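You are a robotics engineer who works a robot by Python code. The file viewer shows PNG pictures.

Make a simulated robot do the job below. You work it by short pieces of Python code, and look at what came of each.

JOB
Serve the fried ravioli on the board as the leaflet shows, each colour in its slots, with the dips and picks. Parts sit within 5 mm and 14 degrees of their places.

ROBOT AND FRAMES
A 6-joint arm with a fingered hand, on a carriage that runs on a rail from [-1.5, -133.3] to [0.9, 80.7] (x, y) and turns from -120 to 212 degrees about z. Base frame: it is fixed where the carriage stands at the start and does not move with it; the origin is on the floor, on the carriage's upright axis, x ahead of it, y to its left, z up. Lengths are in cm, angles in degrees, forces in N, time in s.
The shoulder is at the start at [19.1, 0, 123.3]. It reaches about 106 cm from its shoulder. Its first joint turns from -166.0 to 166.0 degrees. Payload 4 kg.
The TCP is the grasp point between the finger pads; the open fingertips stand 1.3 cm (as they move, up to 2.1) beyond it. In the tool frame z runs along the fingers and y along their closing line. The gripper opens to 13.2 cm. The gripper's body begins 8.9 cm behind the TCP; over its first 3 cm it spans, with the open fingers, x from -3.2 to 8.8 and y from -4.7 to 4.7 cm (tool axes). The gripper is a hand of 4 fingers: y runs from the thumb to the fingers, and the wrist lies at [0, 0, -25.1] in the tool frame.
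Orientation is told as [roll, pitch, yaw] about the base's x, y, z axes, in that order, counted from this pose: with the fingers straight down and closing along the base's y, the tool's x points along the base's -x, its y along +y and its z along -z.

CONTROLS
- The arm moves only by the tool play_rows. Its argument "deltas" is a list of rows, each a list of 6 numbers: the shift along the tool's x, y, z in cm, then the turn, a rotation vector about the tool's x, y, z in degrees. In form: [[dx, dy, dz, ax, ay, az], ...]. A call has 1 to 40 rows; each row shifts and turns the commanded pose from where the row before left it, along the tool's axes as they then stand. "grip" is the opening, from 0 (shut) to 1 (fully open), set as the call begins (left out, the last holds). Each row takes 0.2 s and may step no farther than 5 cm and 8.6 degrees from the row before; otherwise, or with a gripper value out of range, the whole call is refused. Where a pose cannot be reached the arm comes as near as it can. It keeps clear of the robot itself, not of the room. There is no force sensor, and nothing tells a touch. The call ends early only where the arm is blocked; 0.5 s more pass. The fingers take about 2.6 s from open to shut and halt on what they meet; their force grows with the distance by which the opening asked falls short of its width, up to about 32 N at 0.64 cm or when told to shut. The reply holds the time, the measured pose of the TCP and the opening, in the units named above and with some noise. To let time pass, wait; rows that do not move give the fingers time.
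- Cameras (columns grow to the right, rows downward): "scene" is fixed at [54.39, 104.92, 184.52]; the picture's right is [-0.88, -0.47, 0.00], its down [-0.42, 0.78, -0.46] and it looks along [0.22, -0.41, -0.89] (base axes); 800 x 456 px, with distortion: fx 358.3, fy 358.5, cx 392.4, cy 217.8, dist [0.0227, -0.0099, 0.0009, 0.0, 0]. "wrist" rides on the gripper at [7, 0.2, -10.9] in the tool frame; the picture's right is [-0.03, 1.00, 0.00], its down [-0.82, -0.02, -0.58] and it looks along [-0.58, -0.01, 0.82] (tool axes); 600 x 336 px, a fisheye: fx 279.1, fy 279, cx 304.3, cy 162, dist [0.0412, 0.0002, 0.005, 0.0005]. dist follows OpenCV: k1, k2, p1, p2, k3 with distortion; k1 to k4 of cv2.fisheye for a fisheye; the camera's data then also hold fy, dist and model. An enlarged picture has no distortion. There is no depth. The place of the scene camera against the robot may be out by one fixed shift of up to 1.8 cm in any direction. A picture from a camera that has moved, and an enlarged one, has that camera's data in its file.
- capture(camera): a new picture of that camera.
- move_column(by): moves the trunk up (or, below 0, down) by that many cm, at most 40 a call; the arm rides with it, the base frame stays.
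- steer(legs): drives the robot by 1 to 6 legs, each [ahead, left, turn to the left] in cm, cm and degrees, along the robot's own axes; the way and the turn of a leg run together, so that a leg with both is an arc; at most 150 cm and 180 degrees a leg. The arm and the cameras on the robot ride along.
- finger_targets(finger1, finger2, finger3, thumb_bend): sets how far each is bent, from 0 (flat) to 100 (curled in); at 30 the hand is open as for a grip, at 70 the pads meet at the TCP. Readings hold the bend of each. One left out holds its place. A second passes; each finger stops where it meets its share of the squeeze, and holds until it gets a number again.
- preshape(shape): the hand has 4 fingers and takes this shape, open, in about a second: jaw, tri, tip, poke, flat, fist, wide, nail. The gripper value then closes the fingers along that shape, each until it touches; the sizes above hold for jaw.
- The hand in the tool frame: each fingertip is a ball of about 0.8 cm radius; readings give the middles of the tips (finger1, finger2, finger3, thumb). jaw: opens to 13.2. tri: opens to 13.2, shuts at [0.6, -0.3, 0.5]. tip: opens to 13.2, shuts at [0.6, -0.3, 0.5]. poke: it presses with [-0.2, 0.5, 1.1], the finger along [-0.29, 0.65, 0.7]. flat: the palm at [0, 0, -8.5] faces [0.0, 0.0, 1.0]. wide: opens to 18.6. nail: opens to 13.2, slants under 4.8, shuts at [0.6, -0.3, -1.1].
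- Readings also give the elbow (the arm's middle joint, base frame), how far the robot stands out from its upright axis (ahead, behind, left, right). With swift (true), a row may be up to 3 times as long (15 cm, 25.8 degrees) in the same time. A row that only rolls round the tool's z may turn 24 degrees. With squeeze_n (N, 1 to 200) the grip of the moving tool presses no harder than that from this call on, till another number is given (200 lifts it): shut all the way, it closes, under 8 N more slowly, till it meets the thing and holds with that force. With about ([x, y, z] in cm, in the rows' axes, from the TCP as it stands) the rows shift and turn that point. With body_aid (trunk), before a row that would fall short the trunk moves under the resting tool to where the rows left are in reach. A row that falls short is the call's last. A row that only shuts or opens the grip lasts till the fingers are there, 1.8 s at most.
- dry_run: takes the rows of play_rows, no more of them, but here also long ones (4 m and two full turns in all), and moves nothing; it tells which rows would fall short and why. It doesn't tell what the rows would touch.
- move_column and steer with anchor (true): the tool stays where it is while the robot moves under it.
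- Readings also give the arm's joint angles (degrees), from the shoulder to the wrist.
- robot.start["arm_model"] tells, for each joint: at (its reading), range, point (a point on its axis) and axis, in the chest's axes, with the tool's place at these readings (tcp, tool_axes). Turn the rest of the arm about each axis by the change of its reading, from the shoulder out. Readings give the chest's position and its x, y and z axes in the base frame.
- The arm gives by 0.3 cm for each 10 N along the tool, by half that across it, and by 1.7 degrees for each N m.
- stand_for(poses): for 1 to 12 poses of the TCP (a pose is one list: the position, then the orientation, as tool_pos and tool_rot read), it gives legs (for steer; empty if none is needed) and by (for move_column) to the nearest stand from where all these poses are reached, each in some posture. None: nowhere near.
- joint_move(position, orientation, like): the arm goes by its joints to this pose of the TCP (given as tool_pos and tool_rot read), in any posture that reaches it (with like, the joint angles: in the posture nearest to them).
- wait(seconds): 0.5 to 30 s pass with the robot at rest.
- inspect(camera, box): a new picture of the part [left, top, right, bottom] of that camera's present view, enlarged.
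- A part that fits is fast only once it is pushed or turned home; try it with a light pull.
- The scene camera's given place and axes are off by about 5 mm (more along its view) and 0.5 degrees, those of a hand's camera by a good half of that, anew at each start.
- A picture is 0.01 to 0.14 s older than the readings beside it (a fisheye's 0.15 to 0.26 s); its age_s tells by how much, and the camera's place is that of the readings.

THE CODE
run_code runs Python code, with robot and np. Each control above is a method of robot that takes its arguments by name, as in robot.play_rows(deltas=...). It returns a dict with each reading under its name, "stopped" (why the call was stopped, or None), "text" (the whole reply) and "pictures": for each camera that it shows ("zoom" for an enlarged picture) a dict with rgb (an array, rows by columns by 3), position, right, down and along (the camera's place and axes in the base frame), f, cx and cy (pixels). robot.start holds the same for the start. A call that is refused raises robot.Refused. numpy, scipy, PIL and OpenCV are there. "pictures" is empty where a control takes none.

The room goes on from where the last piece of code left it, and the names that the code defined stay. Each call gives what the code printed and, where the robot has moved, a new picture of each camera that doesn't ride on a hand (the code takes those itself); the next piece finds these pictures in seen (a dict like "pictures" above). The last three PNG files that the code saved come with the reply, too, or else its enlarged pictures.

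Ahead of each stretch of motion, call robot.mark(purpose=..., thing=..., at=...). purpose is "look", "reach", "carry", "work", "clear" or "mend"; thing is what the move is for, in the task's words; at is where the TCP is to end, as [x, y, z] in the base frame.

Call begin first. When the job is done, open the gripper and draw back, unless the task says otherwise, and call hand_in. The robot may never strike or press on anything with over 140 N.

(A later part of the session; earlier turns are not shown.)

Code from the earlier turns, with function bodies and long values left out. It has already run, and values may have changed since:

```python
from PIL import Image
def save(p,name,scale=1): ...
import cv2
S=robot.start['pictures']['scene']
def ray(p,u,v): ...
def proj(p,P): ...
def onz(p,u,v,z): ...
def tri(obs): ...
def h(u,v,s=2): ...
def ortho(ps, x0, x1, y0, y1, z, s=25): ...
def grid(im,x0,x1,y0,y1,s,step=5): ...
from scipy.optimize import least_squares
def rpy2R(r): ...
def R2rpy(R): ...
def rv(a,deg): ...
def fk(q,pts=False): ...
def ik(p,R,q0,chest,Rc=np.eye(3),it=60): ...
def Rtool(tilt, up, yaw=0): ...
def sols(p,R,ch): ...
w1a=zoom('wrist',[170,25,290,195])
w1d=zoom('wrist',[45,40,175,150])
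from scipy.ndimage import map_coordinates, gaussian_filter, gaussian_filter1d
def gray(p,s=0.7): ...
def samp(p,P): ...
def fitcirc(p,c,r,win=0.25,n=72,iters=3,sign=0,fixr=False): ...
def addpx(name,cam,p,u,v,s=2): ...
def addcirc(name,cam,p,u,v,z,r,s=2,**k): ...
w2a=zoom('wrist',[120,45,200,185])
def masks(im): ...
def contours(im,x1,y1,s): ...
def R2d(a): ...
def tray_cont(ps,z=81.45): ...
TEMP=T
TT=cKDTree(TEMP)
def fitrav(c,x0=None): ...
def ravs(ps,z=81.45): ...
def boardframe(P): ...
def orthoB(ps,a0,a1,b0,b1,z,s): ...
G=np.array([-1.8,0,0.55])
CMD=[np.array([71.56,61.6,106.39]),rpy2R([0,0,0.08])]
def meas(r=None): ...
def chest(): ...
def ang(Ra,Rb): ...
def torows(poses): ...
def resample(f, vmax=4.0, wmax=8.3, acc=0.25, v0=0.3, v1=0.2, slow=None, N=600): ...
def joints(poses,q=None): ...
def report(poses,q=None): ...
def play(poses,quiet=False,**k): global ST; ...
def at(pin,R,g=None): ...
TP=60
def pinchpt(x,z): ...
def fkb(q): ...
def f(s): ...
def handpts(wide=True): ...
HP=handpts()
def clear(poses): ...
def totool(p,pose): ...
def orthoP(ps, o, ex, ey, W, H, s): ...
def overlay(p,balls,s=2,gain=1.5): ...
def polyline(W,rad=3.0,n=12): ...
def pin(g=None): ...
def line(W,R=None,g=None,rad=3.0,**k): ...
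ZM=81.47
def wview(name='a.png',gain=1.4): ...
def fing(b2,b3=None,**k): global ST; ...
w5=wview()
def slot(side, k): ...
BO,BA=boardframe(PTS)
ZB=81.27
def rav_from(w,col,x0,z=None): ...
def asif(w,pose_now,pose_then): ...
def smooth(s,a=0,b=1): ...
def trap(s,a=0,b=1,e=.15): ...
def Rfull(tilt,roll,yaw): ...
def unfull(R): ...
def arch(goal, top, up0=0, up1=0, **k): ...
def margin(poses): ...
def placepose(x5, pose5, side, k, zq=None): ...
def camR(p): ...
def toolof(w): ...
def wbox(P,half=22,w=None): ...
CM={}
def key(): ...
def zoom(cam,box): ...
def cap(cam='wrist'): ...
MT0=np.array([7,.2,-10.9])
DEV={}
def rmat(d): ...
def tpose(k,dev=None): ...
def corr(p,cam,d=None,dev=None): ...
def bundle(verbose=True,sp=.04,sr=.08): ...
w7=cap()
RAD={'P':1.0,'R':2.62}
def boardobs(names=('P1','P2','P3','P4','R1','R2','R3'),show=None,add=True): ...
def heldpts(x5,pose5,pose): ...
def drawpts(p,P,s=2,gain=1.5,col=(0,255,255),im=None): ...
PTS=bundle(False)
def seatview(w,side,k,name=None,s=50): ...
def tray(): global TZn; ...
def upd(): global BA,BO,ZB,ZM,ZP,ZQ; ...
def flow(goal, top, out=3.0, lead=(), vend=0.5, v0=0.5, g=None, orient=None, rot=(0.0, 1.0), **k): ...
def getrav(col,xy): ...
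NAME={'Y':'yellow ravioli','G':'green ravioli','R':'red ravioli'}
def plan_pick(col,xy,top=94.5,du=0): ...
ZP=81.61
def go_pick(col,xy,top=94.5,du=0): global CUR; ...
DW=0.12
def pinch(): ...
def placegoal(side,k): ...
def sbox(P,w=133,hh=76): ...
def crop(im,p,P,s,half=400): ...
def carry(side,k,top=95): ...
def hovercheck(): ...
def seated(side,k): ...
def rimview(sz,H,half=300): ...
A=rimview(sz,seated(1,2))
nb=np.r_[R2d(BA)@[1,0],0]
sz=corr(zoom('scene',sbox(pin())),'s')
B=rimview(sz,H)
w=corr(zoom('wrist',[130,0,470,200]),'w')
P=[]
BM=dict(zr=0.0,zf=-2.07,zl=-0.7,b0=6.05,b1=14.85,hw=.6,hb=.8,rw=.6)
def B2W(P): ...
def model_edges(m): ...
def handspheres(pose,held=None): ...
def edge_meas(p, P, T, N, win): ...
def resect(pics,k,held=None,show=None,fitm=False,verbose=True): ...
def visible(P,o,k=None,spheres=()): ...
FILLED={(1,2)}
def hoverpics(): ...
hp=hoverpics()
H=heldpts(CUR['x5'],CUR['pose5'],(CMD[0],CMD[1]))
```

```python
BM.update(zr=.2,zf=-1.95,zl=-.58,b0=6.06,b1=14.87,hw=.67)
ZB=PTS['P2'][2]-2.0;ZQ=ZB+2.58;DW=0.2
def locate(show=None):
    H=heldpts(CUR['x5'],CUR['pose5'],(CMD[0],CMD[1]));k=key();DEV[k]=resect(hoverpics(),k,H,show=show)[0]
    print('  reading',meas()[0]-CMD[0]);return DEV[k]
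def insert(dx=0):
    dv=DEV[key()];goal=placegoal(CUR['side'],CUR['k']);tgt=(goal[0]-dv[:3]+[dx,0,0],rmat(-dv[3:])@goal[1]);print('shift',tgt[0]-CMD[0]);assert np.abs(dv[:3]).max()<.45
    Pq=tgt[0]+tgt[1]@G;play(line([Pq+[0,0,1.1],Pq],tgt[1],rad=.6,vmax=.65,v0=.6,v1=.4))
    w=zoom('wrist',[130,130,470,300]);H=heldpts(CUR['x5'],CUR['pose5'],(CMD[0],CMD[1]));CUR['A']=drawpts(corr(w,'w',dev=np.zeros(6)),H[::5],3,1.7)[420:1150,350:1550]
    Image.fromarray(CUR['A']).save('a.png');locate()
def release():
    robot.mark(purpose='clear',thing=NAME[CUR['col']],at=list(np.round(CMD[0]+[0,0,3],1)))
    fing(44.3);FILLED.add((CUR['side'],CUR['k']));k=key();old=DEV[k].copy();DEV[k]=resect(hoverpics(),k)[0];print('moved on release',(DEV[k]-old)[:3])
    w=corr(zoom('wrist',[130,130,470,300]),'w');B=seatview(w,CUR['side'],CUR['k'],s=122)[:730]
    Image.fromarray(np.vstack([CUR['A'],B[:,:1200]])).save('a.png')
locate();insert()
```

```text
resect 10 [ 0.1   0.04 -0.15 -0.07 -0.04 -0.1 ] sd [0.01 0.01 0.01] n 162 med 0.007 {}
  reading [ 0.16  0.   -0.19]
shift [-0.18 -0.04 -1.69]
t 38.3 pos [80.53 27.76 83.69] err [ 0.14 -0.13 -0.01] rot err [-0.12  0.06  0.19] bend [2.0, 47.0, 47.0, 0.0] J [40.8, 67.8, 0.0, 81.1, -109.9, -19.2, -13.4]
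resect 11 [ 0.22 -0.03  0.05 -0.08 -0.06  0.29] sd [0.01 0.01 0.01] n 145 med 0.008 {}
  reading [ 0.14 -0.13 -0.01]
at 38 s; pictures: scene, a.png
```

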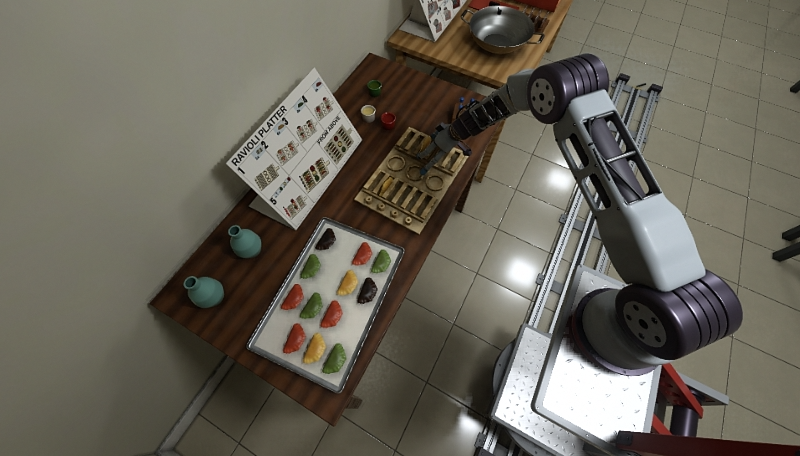

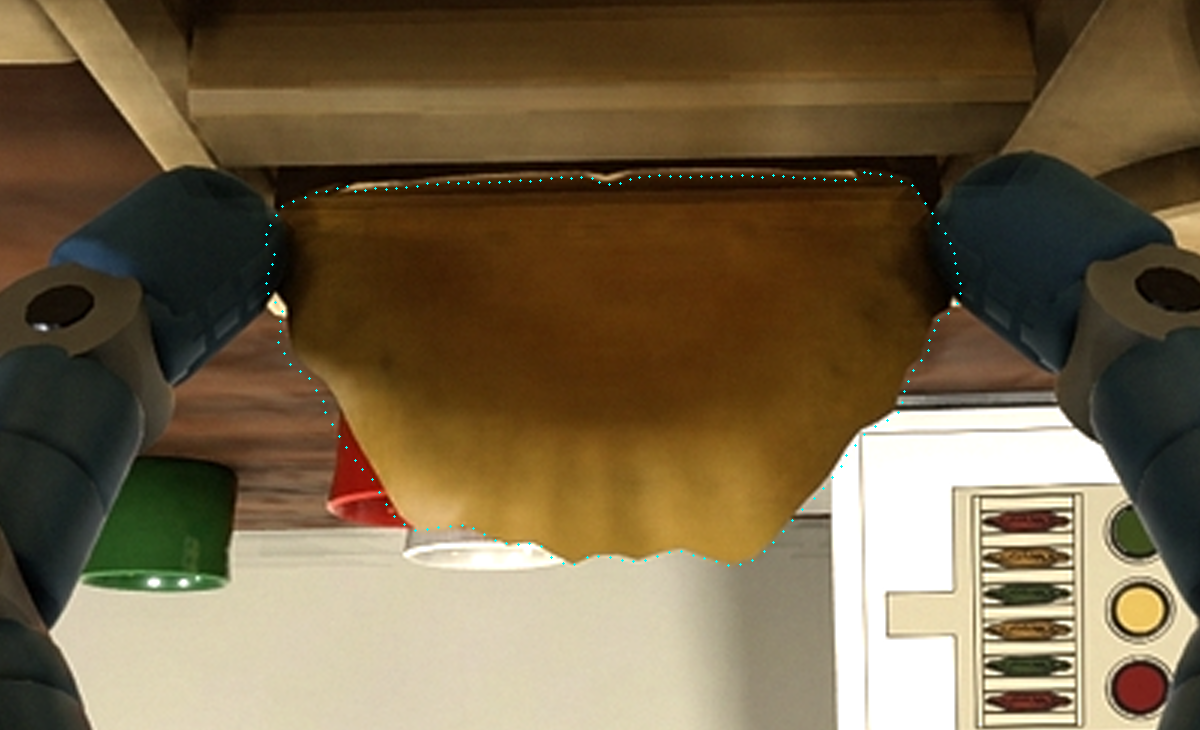

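```python
release();RV=tray()
```

```text
t 39.3 [2.0, 44.0, 44.0, 0.0] [[-1.8, 5.15, 0.51], [-1.84, -5.06, 0.46]] [80.53, 27.75, 83.72] None
resect 11 [ 0.2   0.05 -0.05 -0.1   0.01  0.23] sd [0.01 0.01 0.01] n 157 med 0.009 {}
moved on release [-0.02  0.08 -0.1 ]
G [77.67 72.51  4.94] 28.9 0.024
G [95.66 84.14 10.38] 28.7 0.018
G [88.47 93.55 -0.15] 29.1 0.020
G [ 75.03 102.4    3.5 ] 29.1 0.018
R [83.95 73.06  3.73] 29.2 0.015
R [82.17 92.98  6.28] 28.7 0.029
R [94.73 94.1   2.87] 28.8 0.031
R [ 87.57 103.49  11.57] 28.9 0.029
Y [83.08 83.02  5.71] 29.3 0.008
Y [ 81.33 102.95   9.17] 29.3 0.014
at 39 s; pictures: scene, a.png
```

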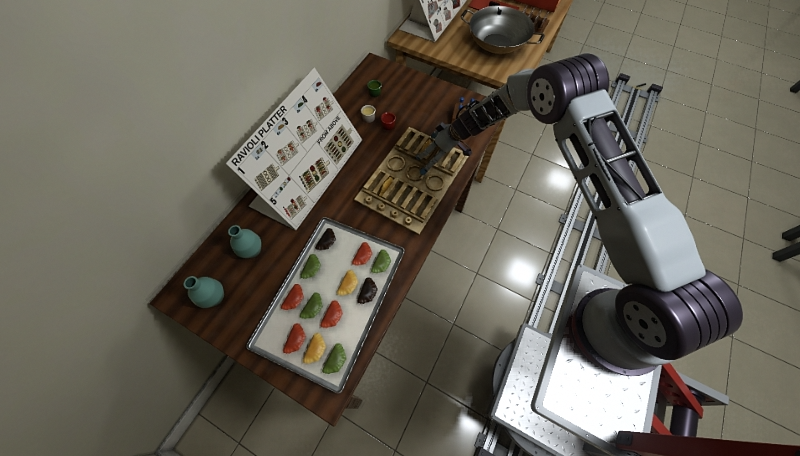

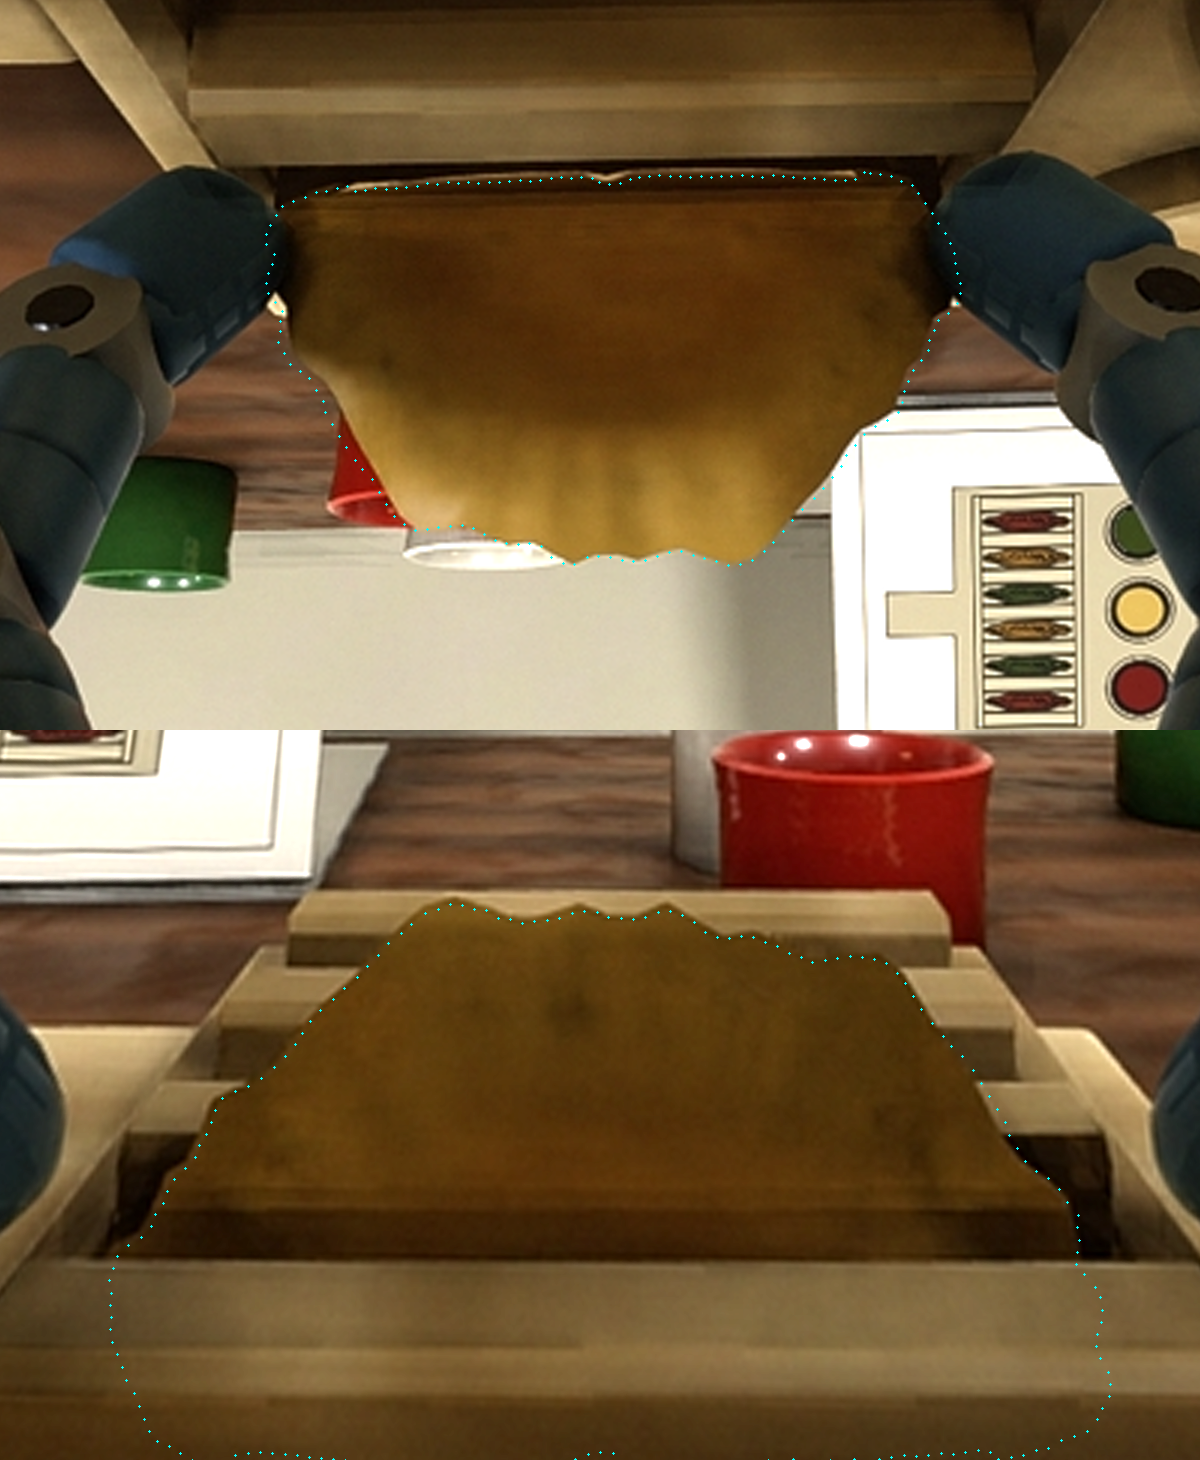

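```python
def slip():
    # shift of the held outline (apex part) against the picture taken at the pinch
    w=corr(zoom('wrist',[130,130,470,300]),'w',dev=np.zeros(6));H=heldpts(CUR['x5'],CUR['pose5'],(CMD[0],CMD[1]))
    n=len(H);idx=np.where(TEMP[:,0]<-2.2)[0][::3];T=H[(idx+6)%n]-H[(idx-6)%n];T/=np.linalg.norm(T,axis=1,keepdims=True)
    O=H[idx]-H.mean(0);O-=T*(O*T).sum(1)[:,None];O/=np.linalg.norm(O,axis=1,keepdims=True)
    t=np.linspace(-.6,.6,49);V=samp(w,H[idx][:,None]+O[:,None]*t[None,:,None]);V=np.log(V+12)
    Gd=np.nan_to_num(np.linalg.norm(np.gradient(V,axis=1),axis=-1));top=TEMP[idx,0]<-4.05
    a=t[Gd[top].mean(0).argmax()];b=t[Gd[~top].mean(0).argmax()];print('slip: apex %.2f shoulders %.2f'%(a,b));return max(abs(a),abs(b))
def hovercheck():
    w=zoom('wrist',[130,130,470,300]);dv=locate()
    H=heldpts(CUR['x5'],CUR['pose5'],(CMD[0],CMD[1]))
    A=drawpts(corr(w,'w',dev=np.zeros(6)),H[::5],3,1.6)[420:1150,350:1550]
    sz=corr(zoom('scene',sbox(pin())),'s');nb=np.r_[R2d(BA)@[1,0],0]
    B=crop(drawpts(sz,(heldpts(CUR['x5'],CUR['pose5'],tpose(key()))+DW*nb)[::8],4,1.9),sz,pin()+[0,0,1.5],4,365)
    Image.fromarray(np.hstack([A,B])).save('b.png');CUR['slip']=slip()
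def fetch(col,xy,side,k,**kw):
    go_pick(col,xy,**kw);assert CUR['e']<.08 and -1.25<CUR['d'][0]<-.6 and abs(CUR['d'][1])<.3
    pinch();carry(side,k)
fetch('Y',[83,83],-1,5)
```

```text
28 rows; jmin [ -15.   48.   82. -112.  -66.  -13.] jmax [ 41.  70. 125.   9. -19.  91.] max step [ 4.  4.  4. 10.  3.  9.] err 0.001
margin [-0.   1.5  4.2  2.7  3.3  1.9  1.9  4.3  4.2  4.1  1.7  4.   4.   5.   5.   5.1  5.3  5.5  5.   4.6  4.2  3.8  3.4  1.7 -0.2 -1.5 -1.9 -1.9]
t 45.3 pos [82.62 82.98 83.48] err [-0.03 -0.    0.04] rot err [ 0.1   0.01 -0.04] bend [2.0, 44.0, 44.0, 0.0] J [-14.7, 70.4, 0.0, 113.8, 8.6, -64.2, 90.9]
planned [83.08 83.02  5.71] seen [83.34 82.93  5.56] e 0.021 a 29.2 pinch in ravioli frame [-1.1   0.11]
t 46.1 [2.0, 47.0, 47.0, 0.0] [[-1.73, 4.57, 0.46], [-1.82, -4.5, 0.56]] [82.61, 82.99, 83.5] None
held [83.14 83.01  5.59] e 0.028 a 28.7 pinch [-0.91  0.01] gap 9.07
goal [73.3  28.26 83.56] [30.   -0.24 -2.9 ]
26 rows; jmin [-15.  46.  95. -95. -64. -37.] jmax [ 45.  69. 127.   9. -20.  91.] max step [4. 4. 3. 8. 3. 8.] err 0.001
margin [-1.3  0.3  2.4  3.1  3.5  4.   4.6  5.1  5.2  5.2  5.2  5.3  6.7  4.6  4.7  4.9  7.6  7.6  5.2  4.7  4.3  3.7  5.4  3.7  2.   1.1]
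t 52.0 pos [73.24 28.42 85.43] err [-0.06  0.16 -0.13] rot err [-0.04  0.3   0.19] bend [2.0, 47.0, 47.0, 0.0] J [45.0, 61.4, 0.0, 95.0, -91.8, -19.4, -36.5]
resect 13 [-0.06  0.17 -0.23 -0.06  0.03 -0.19] sd [0.02 0.01 0.01] n 127 med 0.007 {}
  reading [-0.06  0.16 -0.13]
slip: apex -0.03 shoulders -0.08
at 52 s; pictures: scene, a.png, b.png
```

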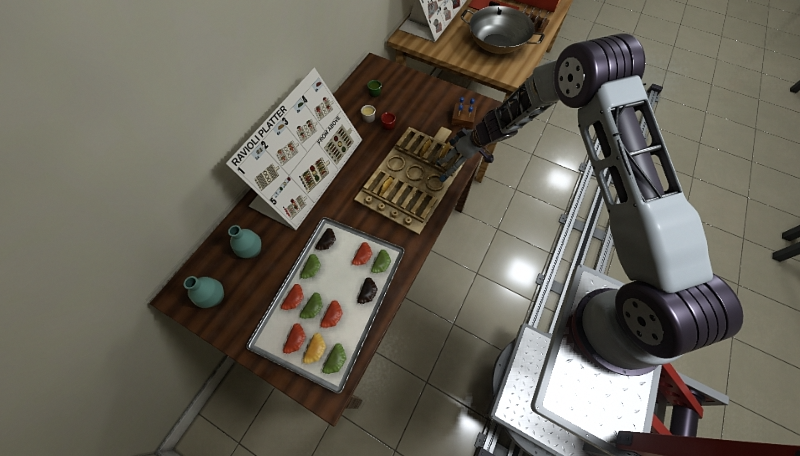

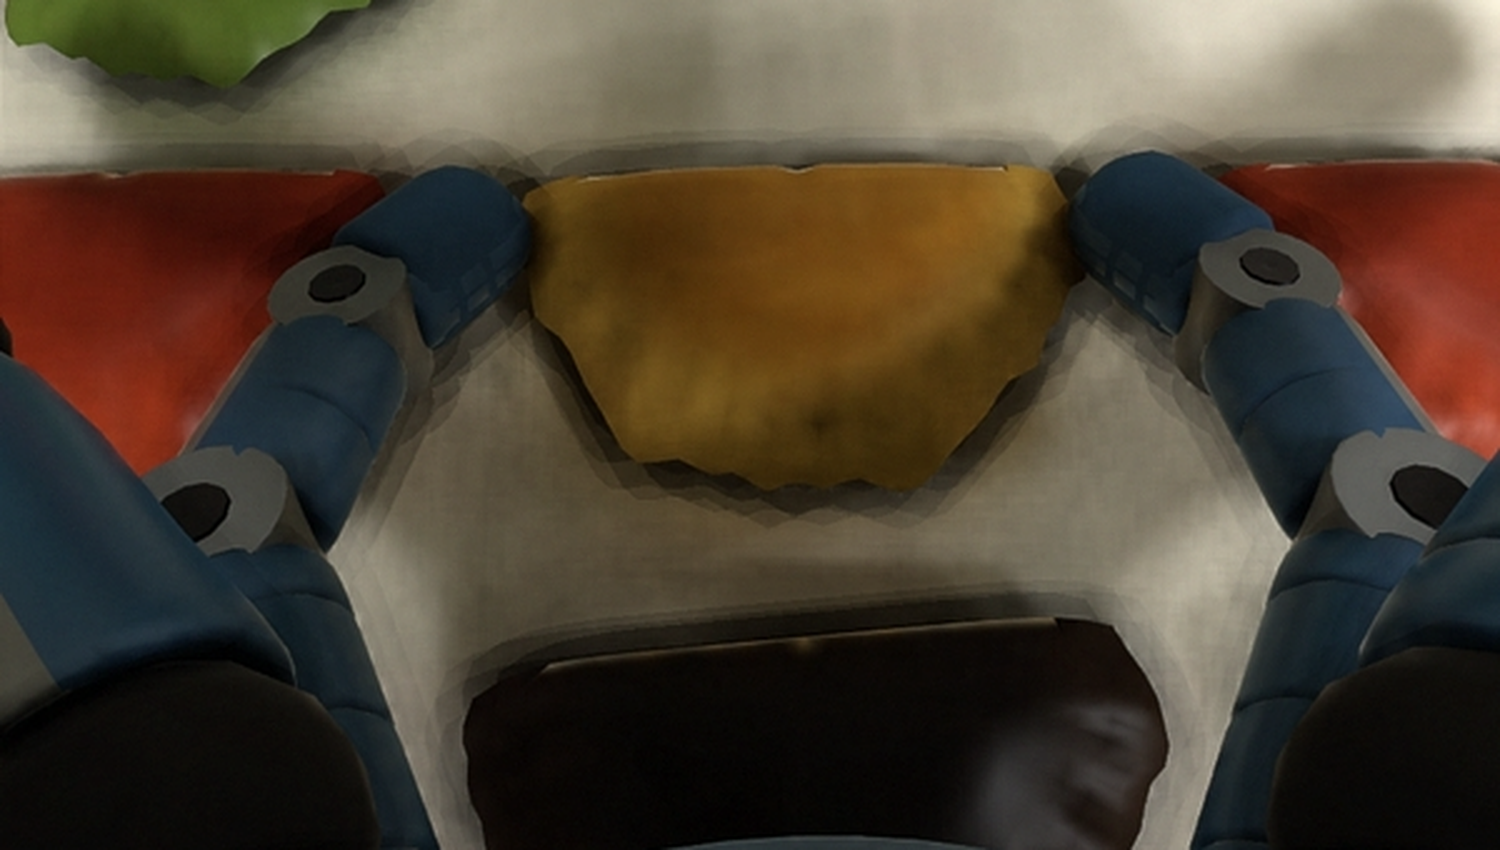

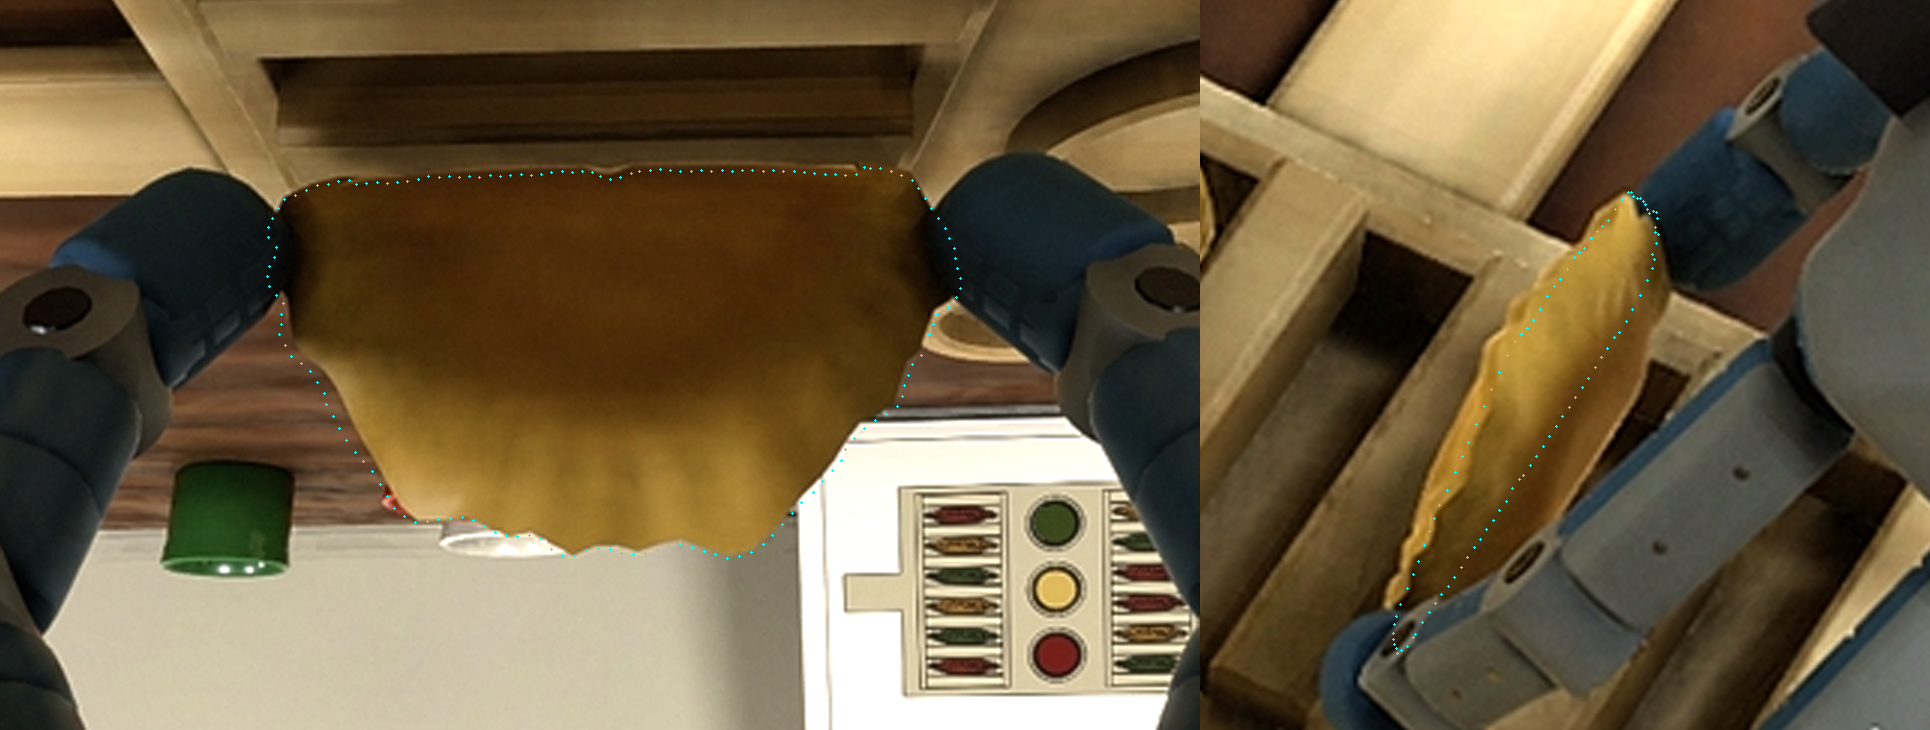

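```python
def insert(dx=-.07):
    dv=DEV[key()];goal=placegoal(CUR['side'],CUR['k']);tgt=(goal[0]-dv[:3]*[1,.7,.3]+[dx,0,0],goal[1]);print('shift',tgt[0]-CMD[0]);assert np.abs(dv[:3]).max()<.45
    Pq=tgt[0]+tgt[1]@G;play(line([Pq+[0,0,1.1],Pq],tgt[1],rad=.6,vmax=.65,v0=.6,v1=.4))
    w=zoom('wrist',[130,130,470,300]);H=heldpts(CUR['x5'],CUR['pose5'],(CMD[0],CMD[1]));CUR['A']=drawpts(corr(w,'w',dev=np.zeros(6)),H[::5],3,1.7)[420:1150,350:1550]
    Image.fromarray(CUR['A']).save('a.png');d=locate();print('  off the aim',CMD[0]+d[:3]-goal[0]);CUR['slip']=slip();CUR['off']=CMD[0]+d[:3]-goal[0]
def put():
    global RV
    assert CUR['slip']<.16
    insert();assert CUR['slip']<.16 and np.abs(CUR['off']).max()<.35
    release();RV=tray()
put()
```

```text
shift [-0.01 -0.12 -1.93]
t 53.3 pos [73.2  28.14 83.4 ] err [-0.09 -0.01 -0.23] rot err [-0.04  0.3   0.09] bend [2.0, 47.0, 47.0, 0.0] J [45.2, 63.8, 0.0, 93.6, -88.8, -19.5, -39.8]
resect 14 [-0.11  0.09 -0.21 -0.04  0.09  0.12] sd [0.02 0.01 0.01] n 106 med 0.006 {}
  reading [-0.09 -0.01 -0.23]
  off the aim [-0.11 -0.02 -0.14]
slip: apex 0.00 shoulders -0.08
t 54.2 [2.0, 43.0, 44.0, 0.0] [[-1.83, 5.17, 0.55], [-1.83, -5.2, 0.52]] [73.18, 28.16, 83.39] None
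resect 14 [-0.13  0.15 -0.31 -0.03  0.16  0.16] sd [0.02 0.01 0.01] n 111 med 0.008 {}
moved on release [-0.02  0.06 -0.1 ]
G [77.67 72.51  4.91] 28.9 0.025
G [95.66 84.14 10.34] 29.0 0.016
G [88.47 93.55 -0.12] 29.1 0.020
G [ 75.03 102.39   3.48] 29.1 0.018
R [83.95 73.05  3.49] 29.2 0.013
R [82.18 92.97  6.16] 28.6 0.027
R [94.73 94.1   2.92] 28.9 0.031
R [ 87.57 103.5   11.62] 28.9 0.028
Y [ 81.33 102.95   9.17] 29.4 0.014
at 54 s; pictures: scene, a.png
```

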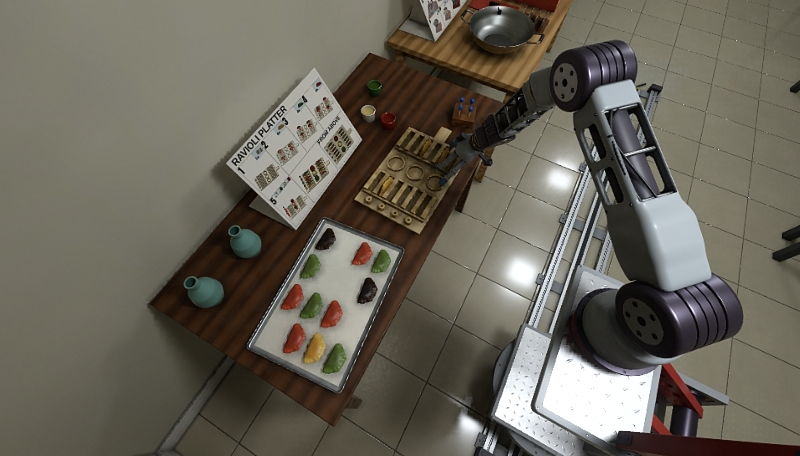

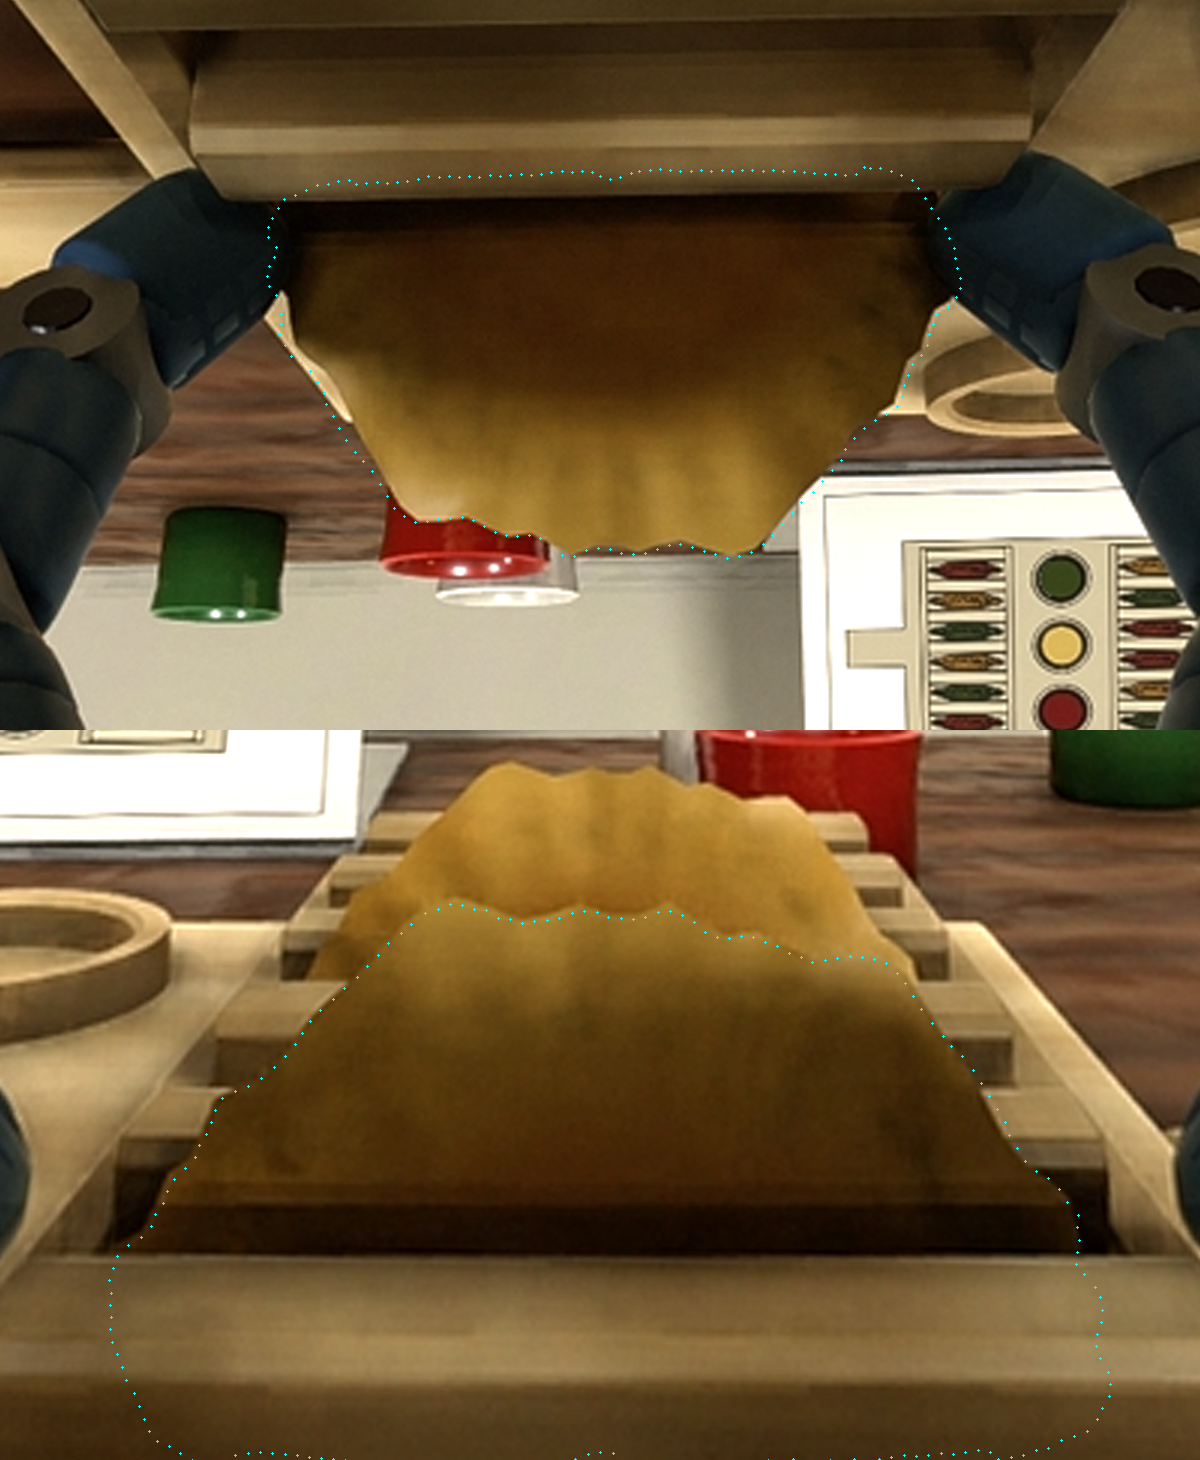

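```python
def insert(dx=-.03):
    dv=DEV[key()];goal=placegoal(CUR['side'],CUR['k']);tgt=(goal[0]-dv[:3]*[1,.7,.6]+[dx,0,0],goal[1]);print('shift',tgt[0]-CMD[0]);assert np.abs(dv[:3]).max()<.45
    Pq=tgt[0]+tgt[1]@G;play(line([Pq+[0,0,1.1],Pq],tgt[1],rad=.6,vmax=.65,v0=.6,v1=.4))
    w=zoom('wrist',[130,130,470,300]);H=heldpts(CUR['x5'],CUR['pose5'],(CMD[0],CMD[1]));CUR['A']=drawpts(corr(w,'w',dev=np.zeros(6)),H[::5],3,1.7)[420:1150,350:1550]
    Image.fromarray(CUR['A']).save('a.png');d=locate();print('  off the aim',CMD[0]+d[:3]-goal[0]);CUR['slip']=slip();CUR['off']=CMD[0]+d[:3]-goal[0]
ZQ=ZB+2.62
fetch('Y',[81.3,103],1,6)
```

```text
30 rows; jmin [-38.  45.  94. -92. -56. -39.] jmax [ 45.  72. 131.  30. -20.  87.] max step [6. 3. 4. 9. 3. 8.] err 0.001
margin [-0.1  1.4  4.1  2.6  3.2  3.7  6.4  6.6  6.7  4.4  4.3  6.6  6.5  5.   5.   5.   5.1  5.2  5.3  5.4  5.   4.6  4.2  3.8  3.3  1.6 -0.2 -1.5 -1.9 -1.9]
t 60.6 pos [ 80.96 102.86  83.15] err [ 0.06 -0.02 -0.29] rot err [ 0.12  0.22 -0.11] bend [2.0, 44.0, 44.0, 0.0] J [-36.5, 71.8, 0.0, 102.2, 29.3, -54.6, 86.8]
planned [ 81.33 102.95   9.17] seen [ 81.46 102.9    9.16] e 0.061 a 30.7 pinch in ravioli frame [-0.98  0.06]
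t 61.5 [2.0, 47.0, 47.0, 0.0] [[-1.86, 4.56, 0.5], [-1.93, -4.66, 0.47]] [80.96, 102.84, 83.16] None
held [ 81.37 102.92   9.14] e 0.057 a 30.0 pinch [-0.89  0.04] gap 9.22
goal [70.68 49.29 83.6 ] [30.   -0.05 -2.74]
26 rows; jmin [-37.  43. 103. -29. -55. -87.] jmax [ 28.  71. 134.  30. -25.  86.] max step [5. 4. 3. 5. 2. 9.] err 0.0
margin [-1.3  0.2  2.3  3.1  3.5  4.   4.6  5.1  5.2  5.2  5.2  5.3  5.4  5.6  5.7  8.4  8.5  7.6  7.4  4.7  4.3  3.7  5.4  3.6  2.1  1.2]
t 67.1 pos [70.91 49.38 85.45] err [ 0.23  0.09 -0.15] rot err [-0.06  0.1  -0.06] bend [2.0, 47.0, 47.0, 0.0] J [27.3, 54.7, 0.0, 121.6, -27.0, -26.5, -87.0]
resect 16 [ 0.11  0.08 -0.04 -0.14  0.07  0.05] sd [0.02 0.02 0.02] n 110 med 0.008 {}
  reading [ 0.23  0.09 -0.15]
slip: apex 0.10 shoulders -0.03
at 67 s; pictures: scene, a.png, b.png
```

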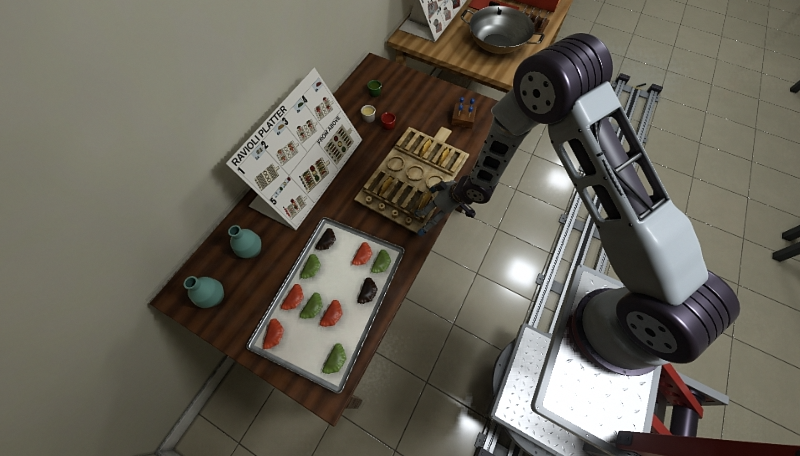

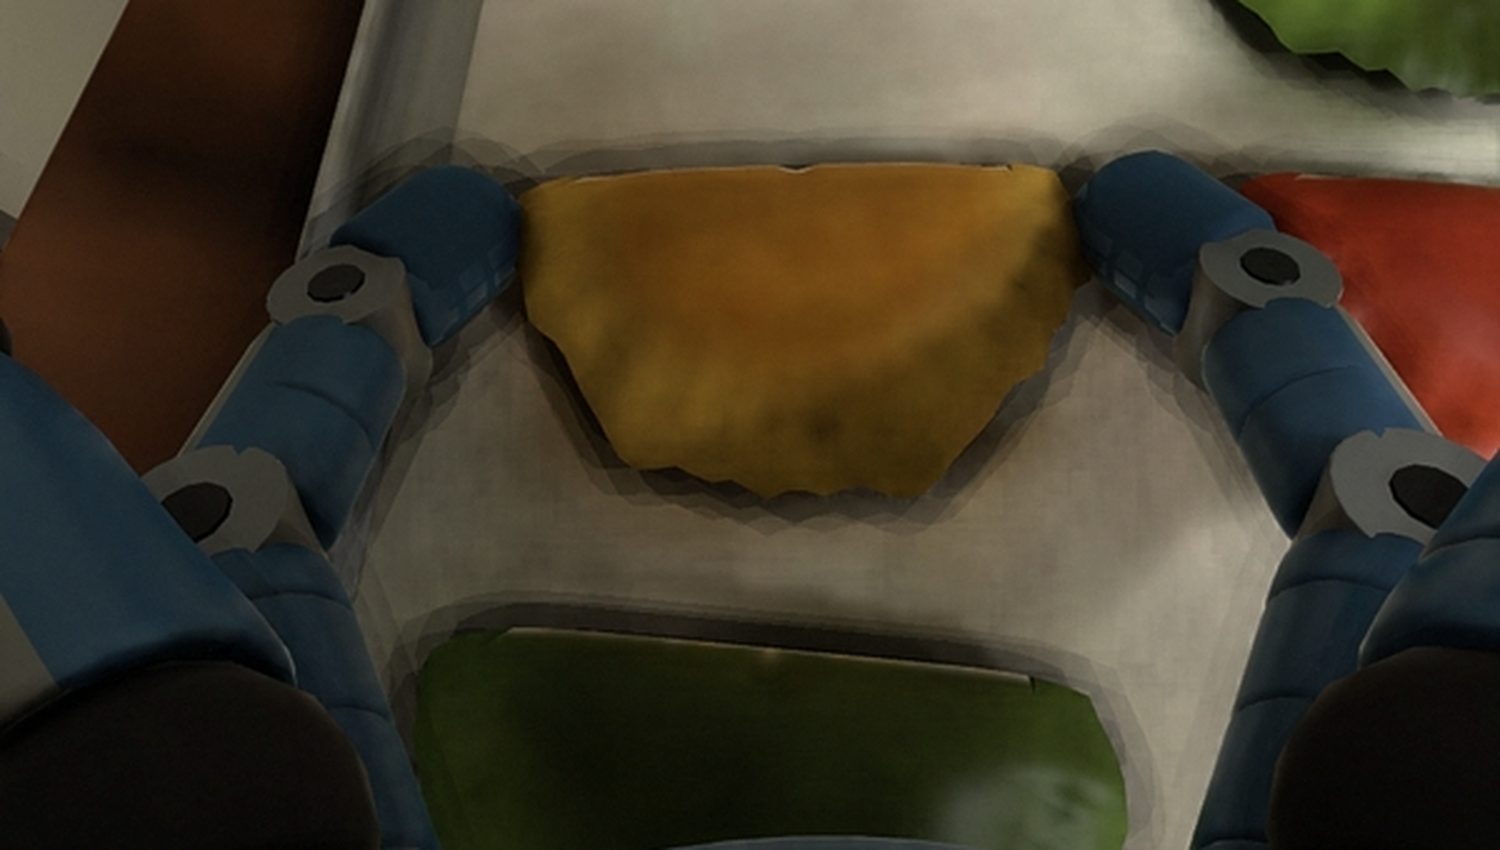

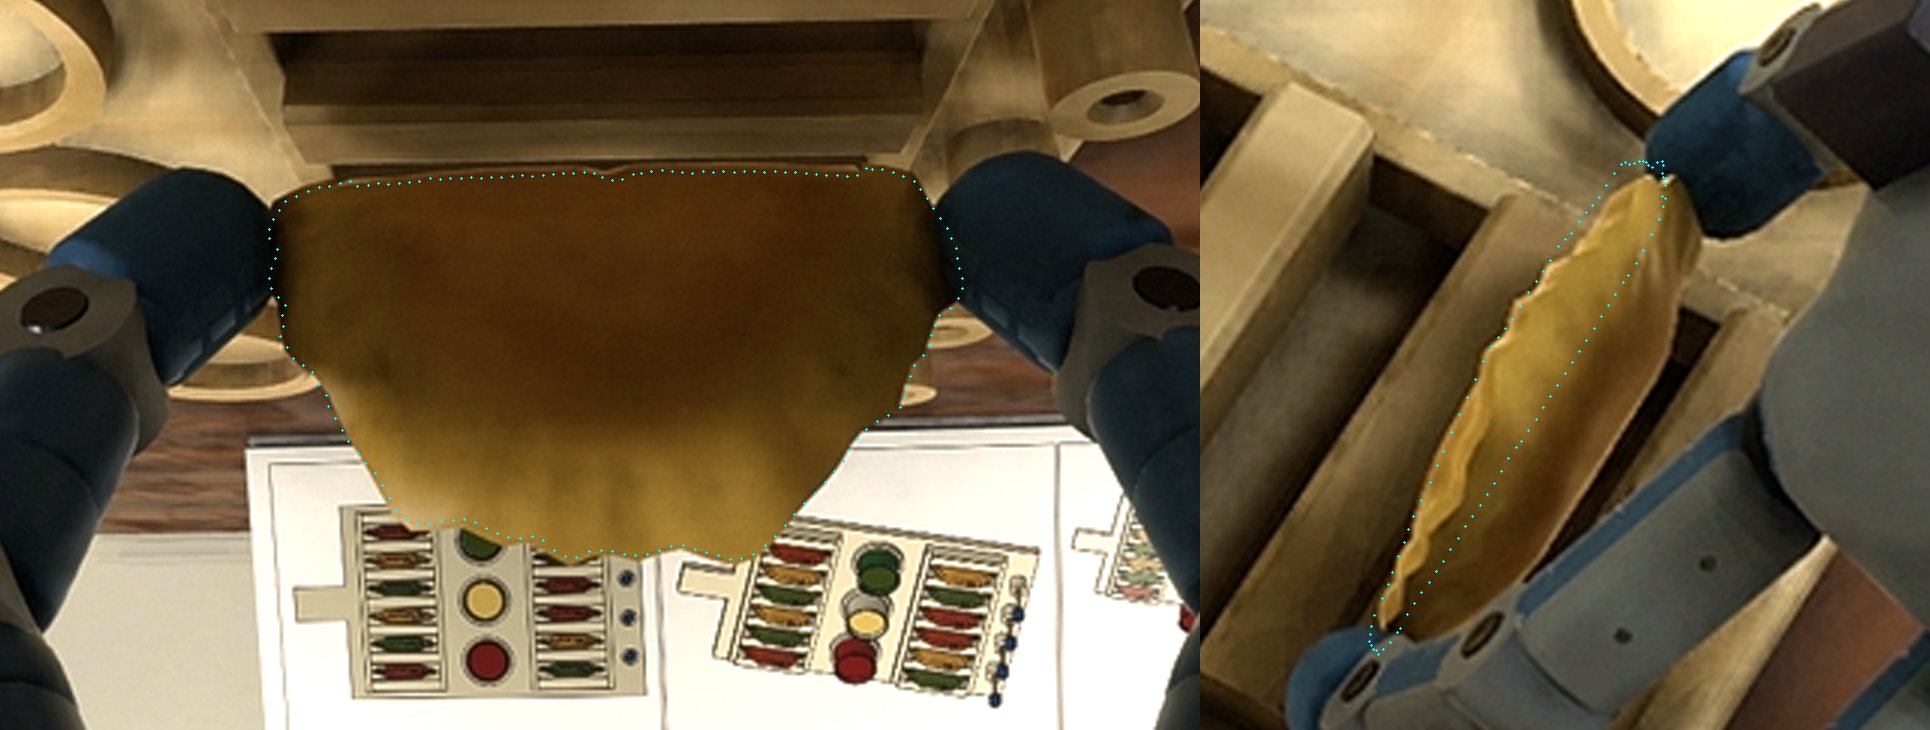

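```python
RVold=RV;RV=tray()
im=ortho([corr(p,'s') for p in TZn],66,100,64,112,ZM,28);Image.fromarray(grid(im,66,100,64,112,28)).save('a.png')
# replay the approach in my model
keep=(CMD[0].copy(),CMD[1].copy());CMD[:]=CM[14];xx=[t[1] for t in RVold if t[0]=='Y'][0]
R=Rtool(TP,1,xx[2]);fw=np.r_[R2d(xx[2])@[1,0],0];pth=flow(at(pinchpt(xx,ZP),R),94.5,out=3.0,lead=[-1.6*fw+[0,0,3.5],-1.6*fw+[0,0,.15]],vend=.5);CMD[:]=keep
for i,(p,R) in enumerate(pth):
    W=HP[:,:3]@R.T+p;d=np.linalg.norm(W-[85.3,103,81.5],axis=1)-HP[:,3];j=d.argmin()
    if i>17: print(i,(p+R@G).round(1),unfull(R).round(),'nearest',d[j].round(1),W[j].round(1))
print(proj(corr(S,'s'),[85.3,103,81.5]))
```

```text
G [77.66 72.51  5.05] 28.9 0.025
G [95.66 84.14 10.35] 29.1 0.016
G [88.48 93.55 -0.17] 29.1 0.020
G [ 75.02 102.39   3.48] 29.1 0.023
R [83.95 73.05  3.5 ] 29.2 0.013
R [82.32 92.67  1.1 ] 28.7 0.027
R [94.73 94.1   2.89] 28.9 0.030
R [ 93.49 105.5   21.15] 28.6 0.031
18 [78.  84.4 92.7] [ 51. 124.   5.] nearest 17.6 [71.7 92.6 88.9]
19 [78.2 88.4 92. ] [ 52. 132.   6.] nearest 14.7 [72.6 97.4 89.1]
20 [78.4 92.1 91.2] [ 53. 141.   7.] nearest 12.7 [76.  95.9 88.6]
21 [78.5 95.2 90.4] [ 55. 149.   7.] nearest 10.6 [76.4 99.4 88.2]
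22 [78.7 97.8 89.4] [ 56. 157.   8.] nearest 9.4 [ 76.9 102.4  87.8]
23 [78.8 99.8 88.5] [ 58. 166.   8.] nearest 9.0 [ 77.4 104.7  87.4]
24 [ 78.8 101.4  87.3] [ 59. 174.   9.] nearest 8.8 [ 77.8 106.5  86.8]
25 [ 78.9 102.6  85.2] [ 60. 180.   9.] nearest 7.6 [79.7 97.4 85.2]
26 [ 78.9 102.6  83.3] [ 60. 180.   9.] nearest 7.0 [79.7 97.4 83.3]
27 [ 79.2 102.6  82.1] [ 60. 180.   9.] nearest 6.6 [80.  97.5 82.1]
28 [ 80.  102.7  81.7] [ 60. 180.   9.] nearest 6.0 [80.8 97.6 81.7]
29 [ 80.5 102.8  81.6] [ 60. 180.   9.] nearest 5.6 [81.3 97.7 81.6]
[[296.07 339.33]]
at 67 s; pictures: a.png
```

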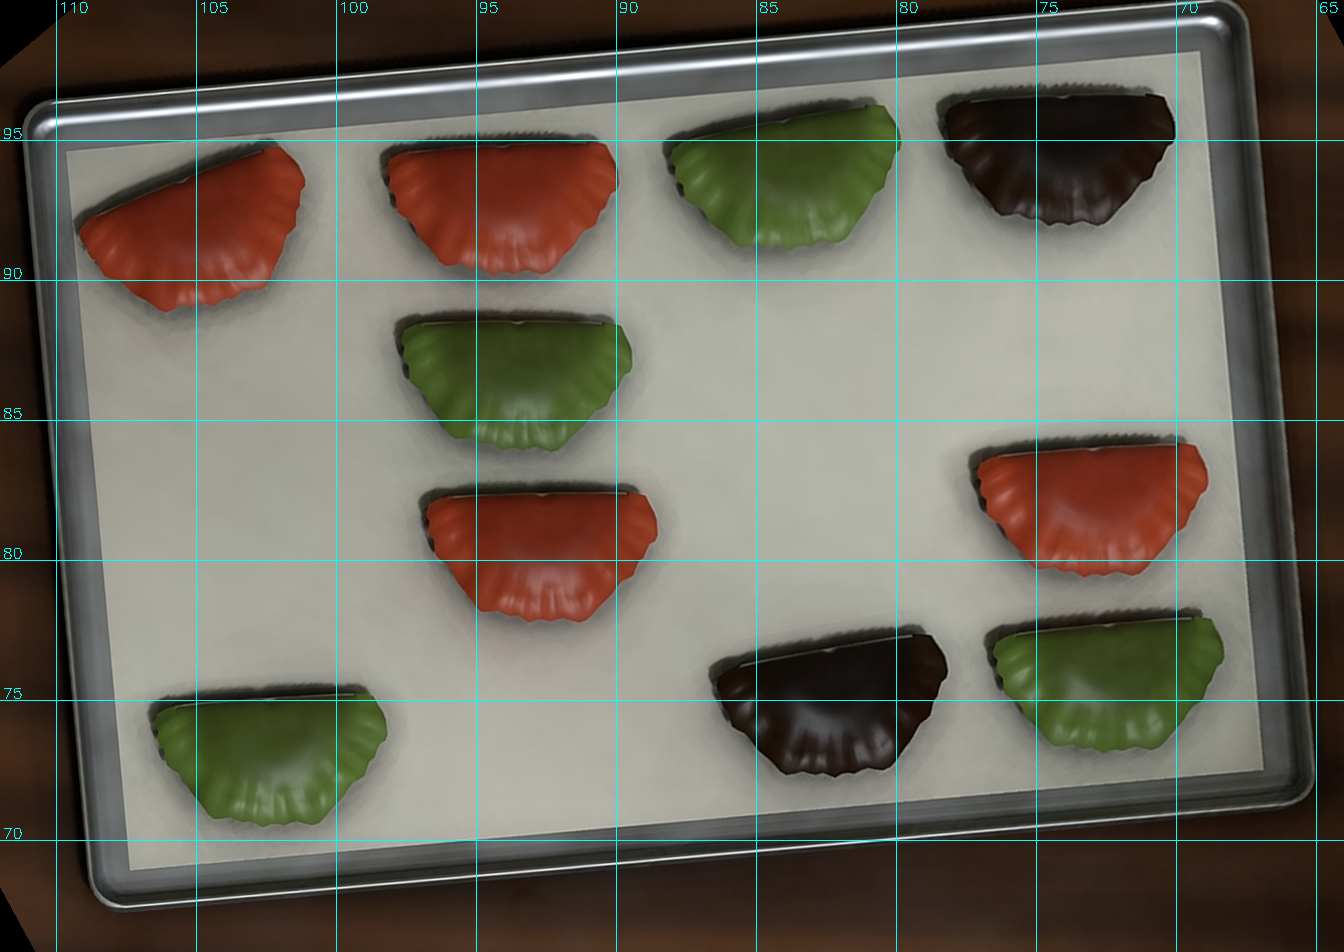

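```python
def rav_contour(w,col,x0,z):
    s=50;X0,X1,Y0,Y1=x0[0]-6.5,x0[0]+2.2,x0[1]-5.5,x0[1]+5.5
    im=ortho([w],X0,X1,Y0,Y1,z,s);hsv=cv2.cvtColor(im,cv2.COLOR_RGB2HSV).astype(int);H,Sa,V=hsv[...,0],hsv[...,1],hsv[...,2]
    m={'Y':(Sa>135)&(H>=12)&(H<30)&(V>22),'G':(Sa>105)&(H>=29)&(H<65)&(V>12),'R':(Sa>135)&((H<12)|(H>172))&(V>20)}[col]
    m=cv2.morphologyEx(m.astype(np.uint8),cv2.MORPH_OPEN,np.ones((5,5),np.uint8))
    c=max(cv2.findContours(m,cv2.RETR_EXTERNAL,cv2.CHAIN_APPROX_NONE)[0],key=cv2.contourArea)[:,0].astype(float)
    return np.stack([X1-(c[:,1]+.5)/s,Y1-(c[:,0]+.5)/s],-1)
def rav_z(w,col,x0):
    c=rav_contour(w,col,x0,ZM);o=w['position']
    def f(x):
        cc=o[:2]+(c-o[:2])*(o[2]-x[3])/(o[2]-ZM);return TT.query((cc-x[:2])@R2d(x[2]))[0]
    s=least_squares(f,np.r_[x0,ZM],loss='cauchy',f_scale=.06,diff_step=1e-5,x_scale=[1,1,15,3]);return s.x,np.median(s.fun)
print(rav_z(corr(w5,'w',dev=np.zeros(6)),'Y',np.array([90.2,73.5,0])),rav_z(corr(CUR['w5'],'w'),'Y',CUR['x5']),ZM)
DW=-0.04
put()
```

```text
(array([90.19, 73.51, -0.4 , 81.52]), np.float64(0.03531354326004173)) (array([ 81.27, 102.93,   9.16,  81.68]), np.float64(0.029294202399463967)) 81.40671978830987
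shift [ 0.1  -0.07 -1.98]
t 68.6 pos [70.83 49.17 83.55] err [ 0.04 -0.05 -0.07] rot err [-0.14  0.21 -0.31] bend [2.0, 47.0, 47.0, 0.0] J [27.5, 57.5, 0.0, 120.2, -26.0, -27.7, -88.2]
resect 17 [-0.02 -0.07 -0.17 -0.09  0.02 -0.08] sd [0.03 0.02 0.02] n 72 med 0.010 {}
  reading [ 0.04 -0.05 -0.07]
  off the aim [-0.15 -0.13 -0.15]
slip: apex 0.05 shoulders -0.03
t 69.5 [2.0, 43.0, 44.0, 0.0] [[-1.79, 5.21, 0.67], [-1.79, -5.12, 0.49]] [70.84, 49.17, 83.58] None
resect 17 [ 0.01 -0.07 -0.17 -0.11  0.02 -0.06] sd [0.04 0.03 0.02] n 74 med 0.008 {}
moved on release [ 0.03 -0.    0.01]
G [77.66 72.51  4.98] 28.9 0.025
G [95.66 84.14 10.35] 29.1 0.016
G [88.48 93.55 -0.18] 29.1 0.020
G [ 75.02 102.4    3.49] 29.1 0.022
R [83.95 73.05  3.5 ] 29.2 0.013
R [82.32 92.67  1.24] 28.7 0.026
R [94.73 94.1   2.9 ] 28.9 0.030
R [ 93.49 105.5   21.15] 28.6 0.031
at 70 s; pictures: scene, a.png
```

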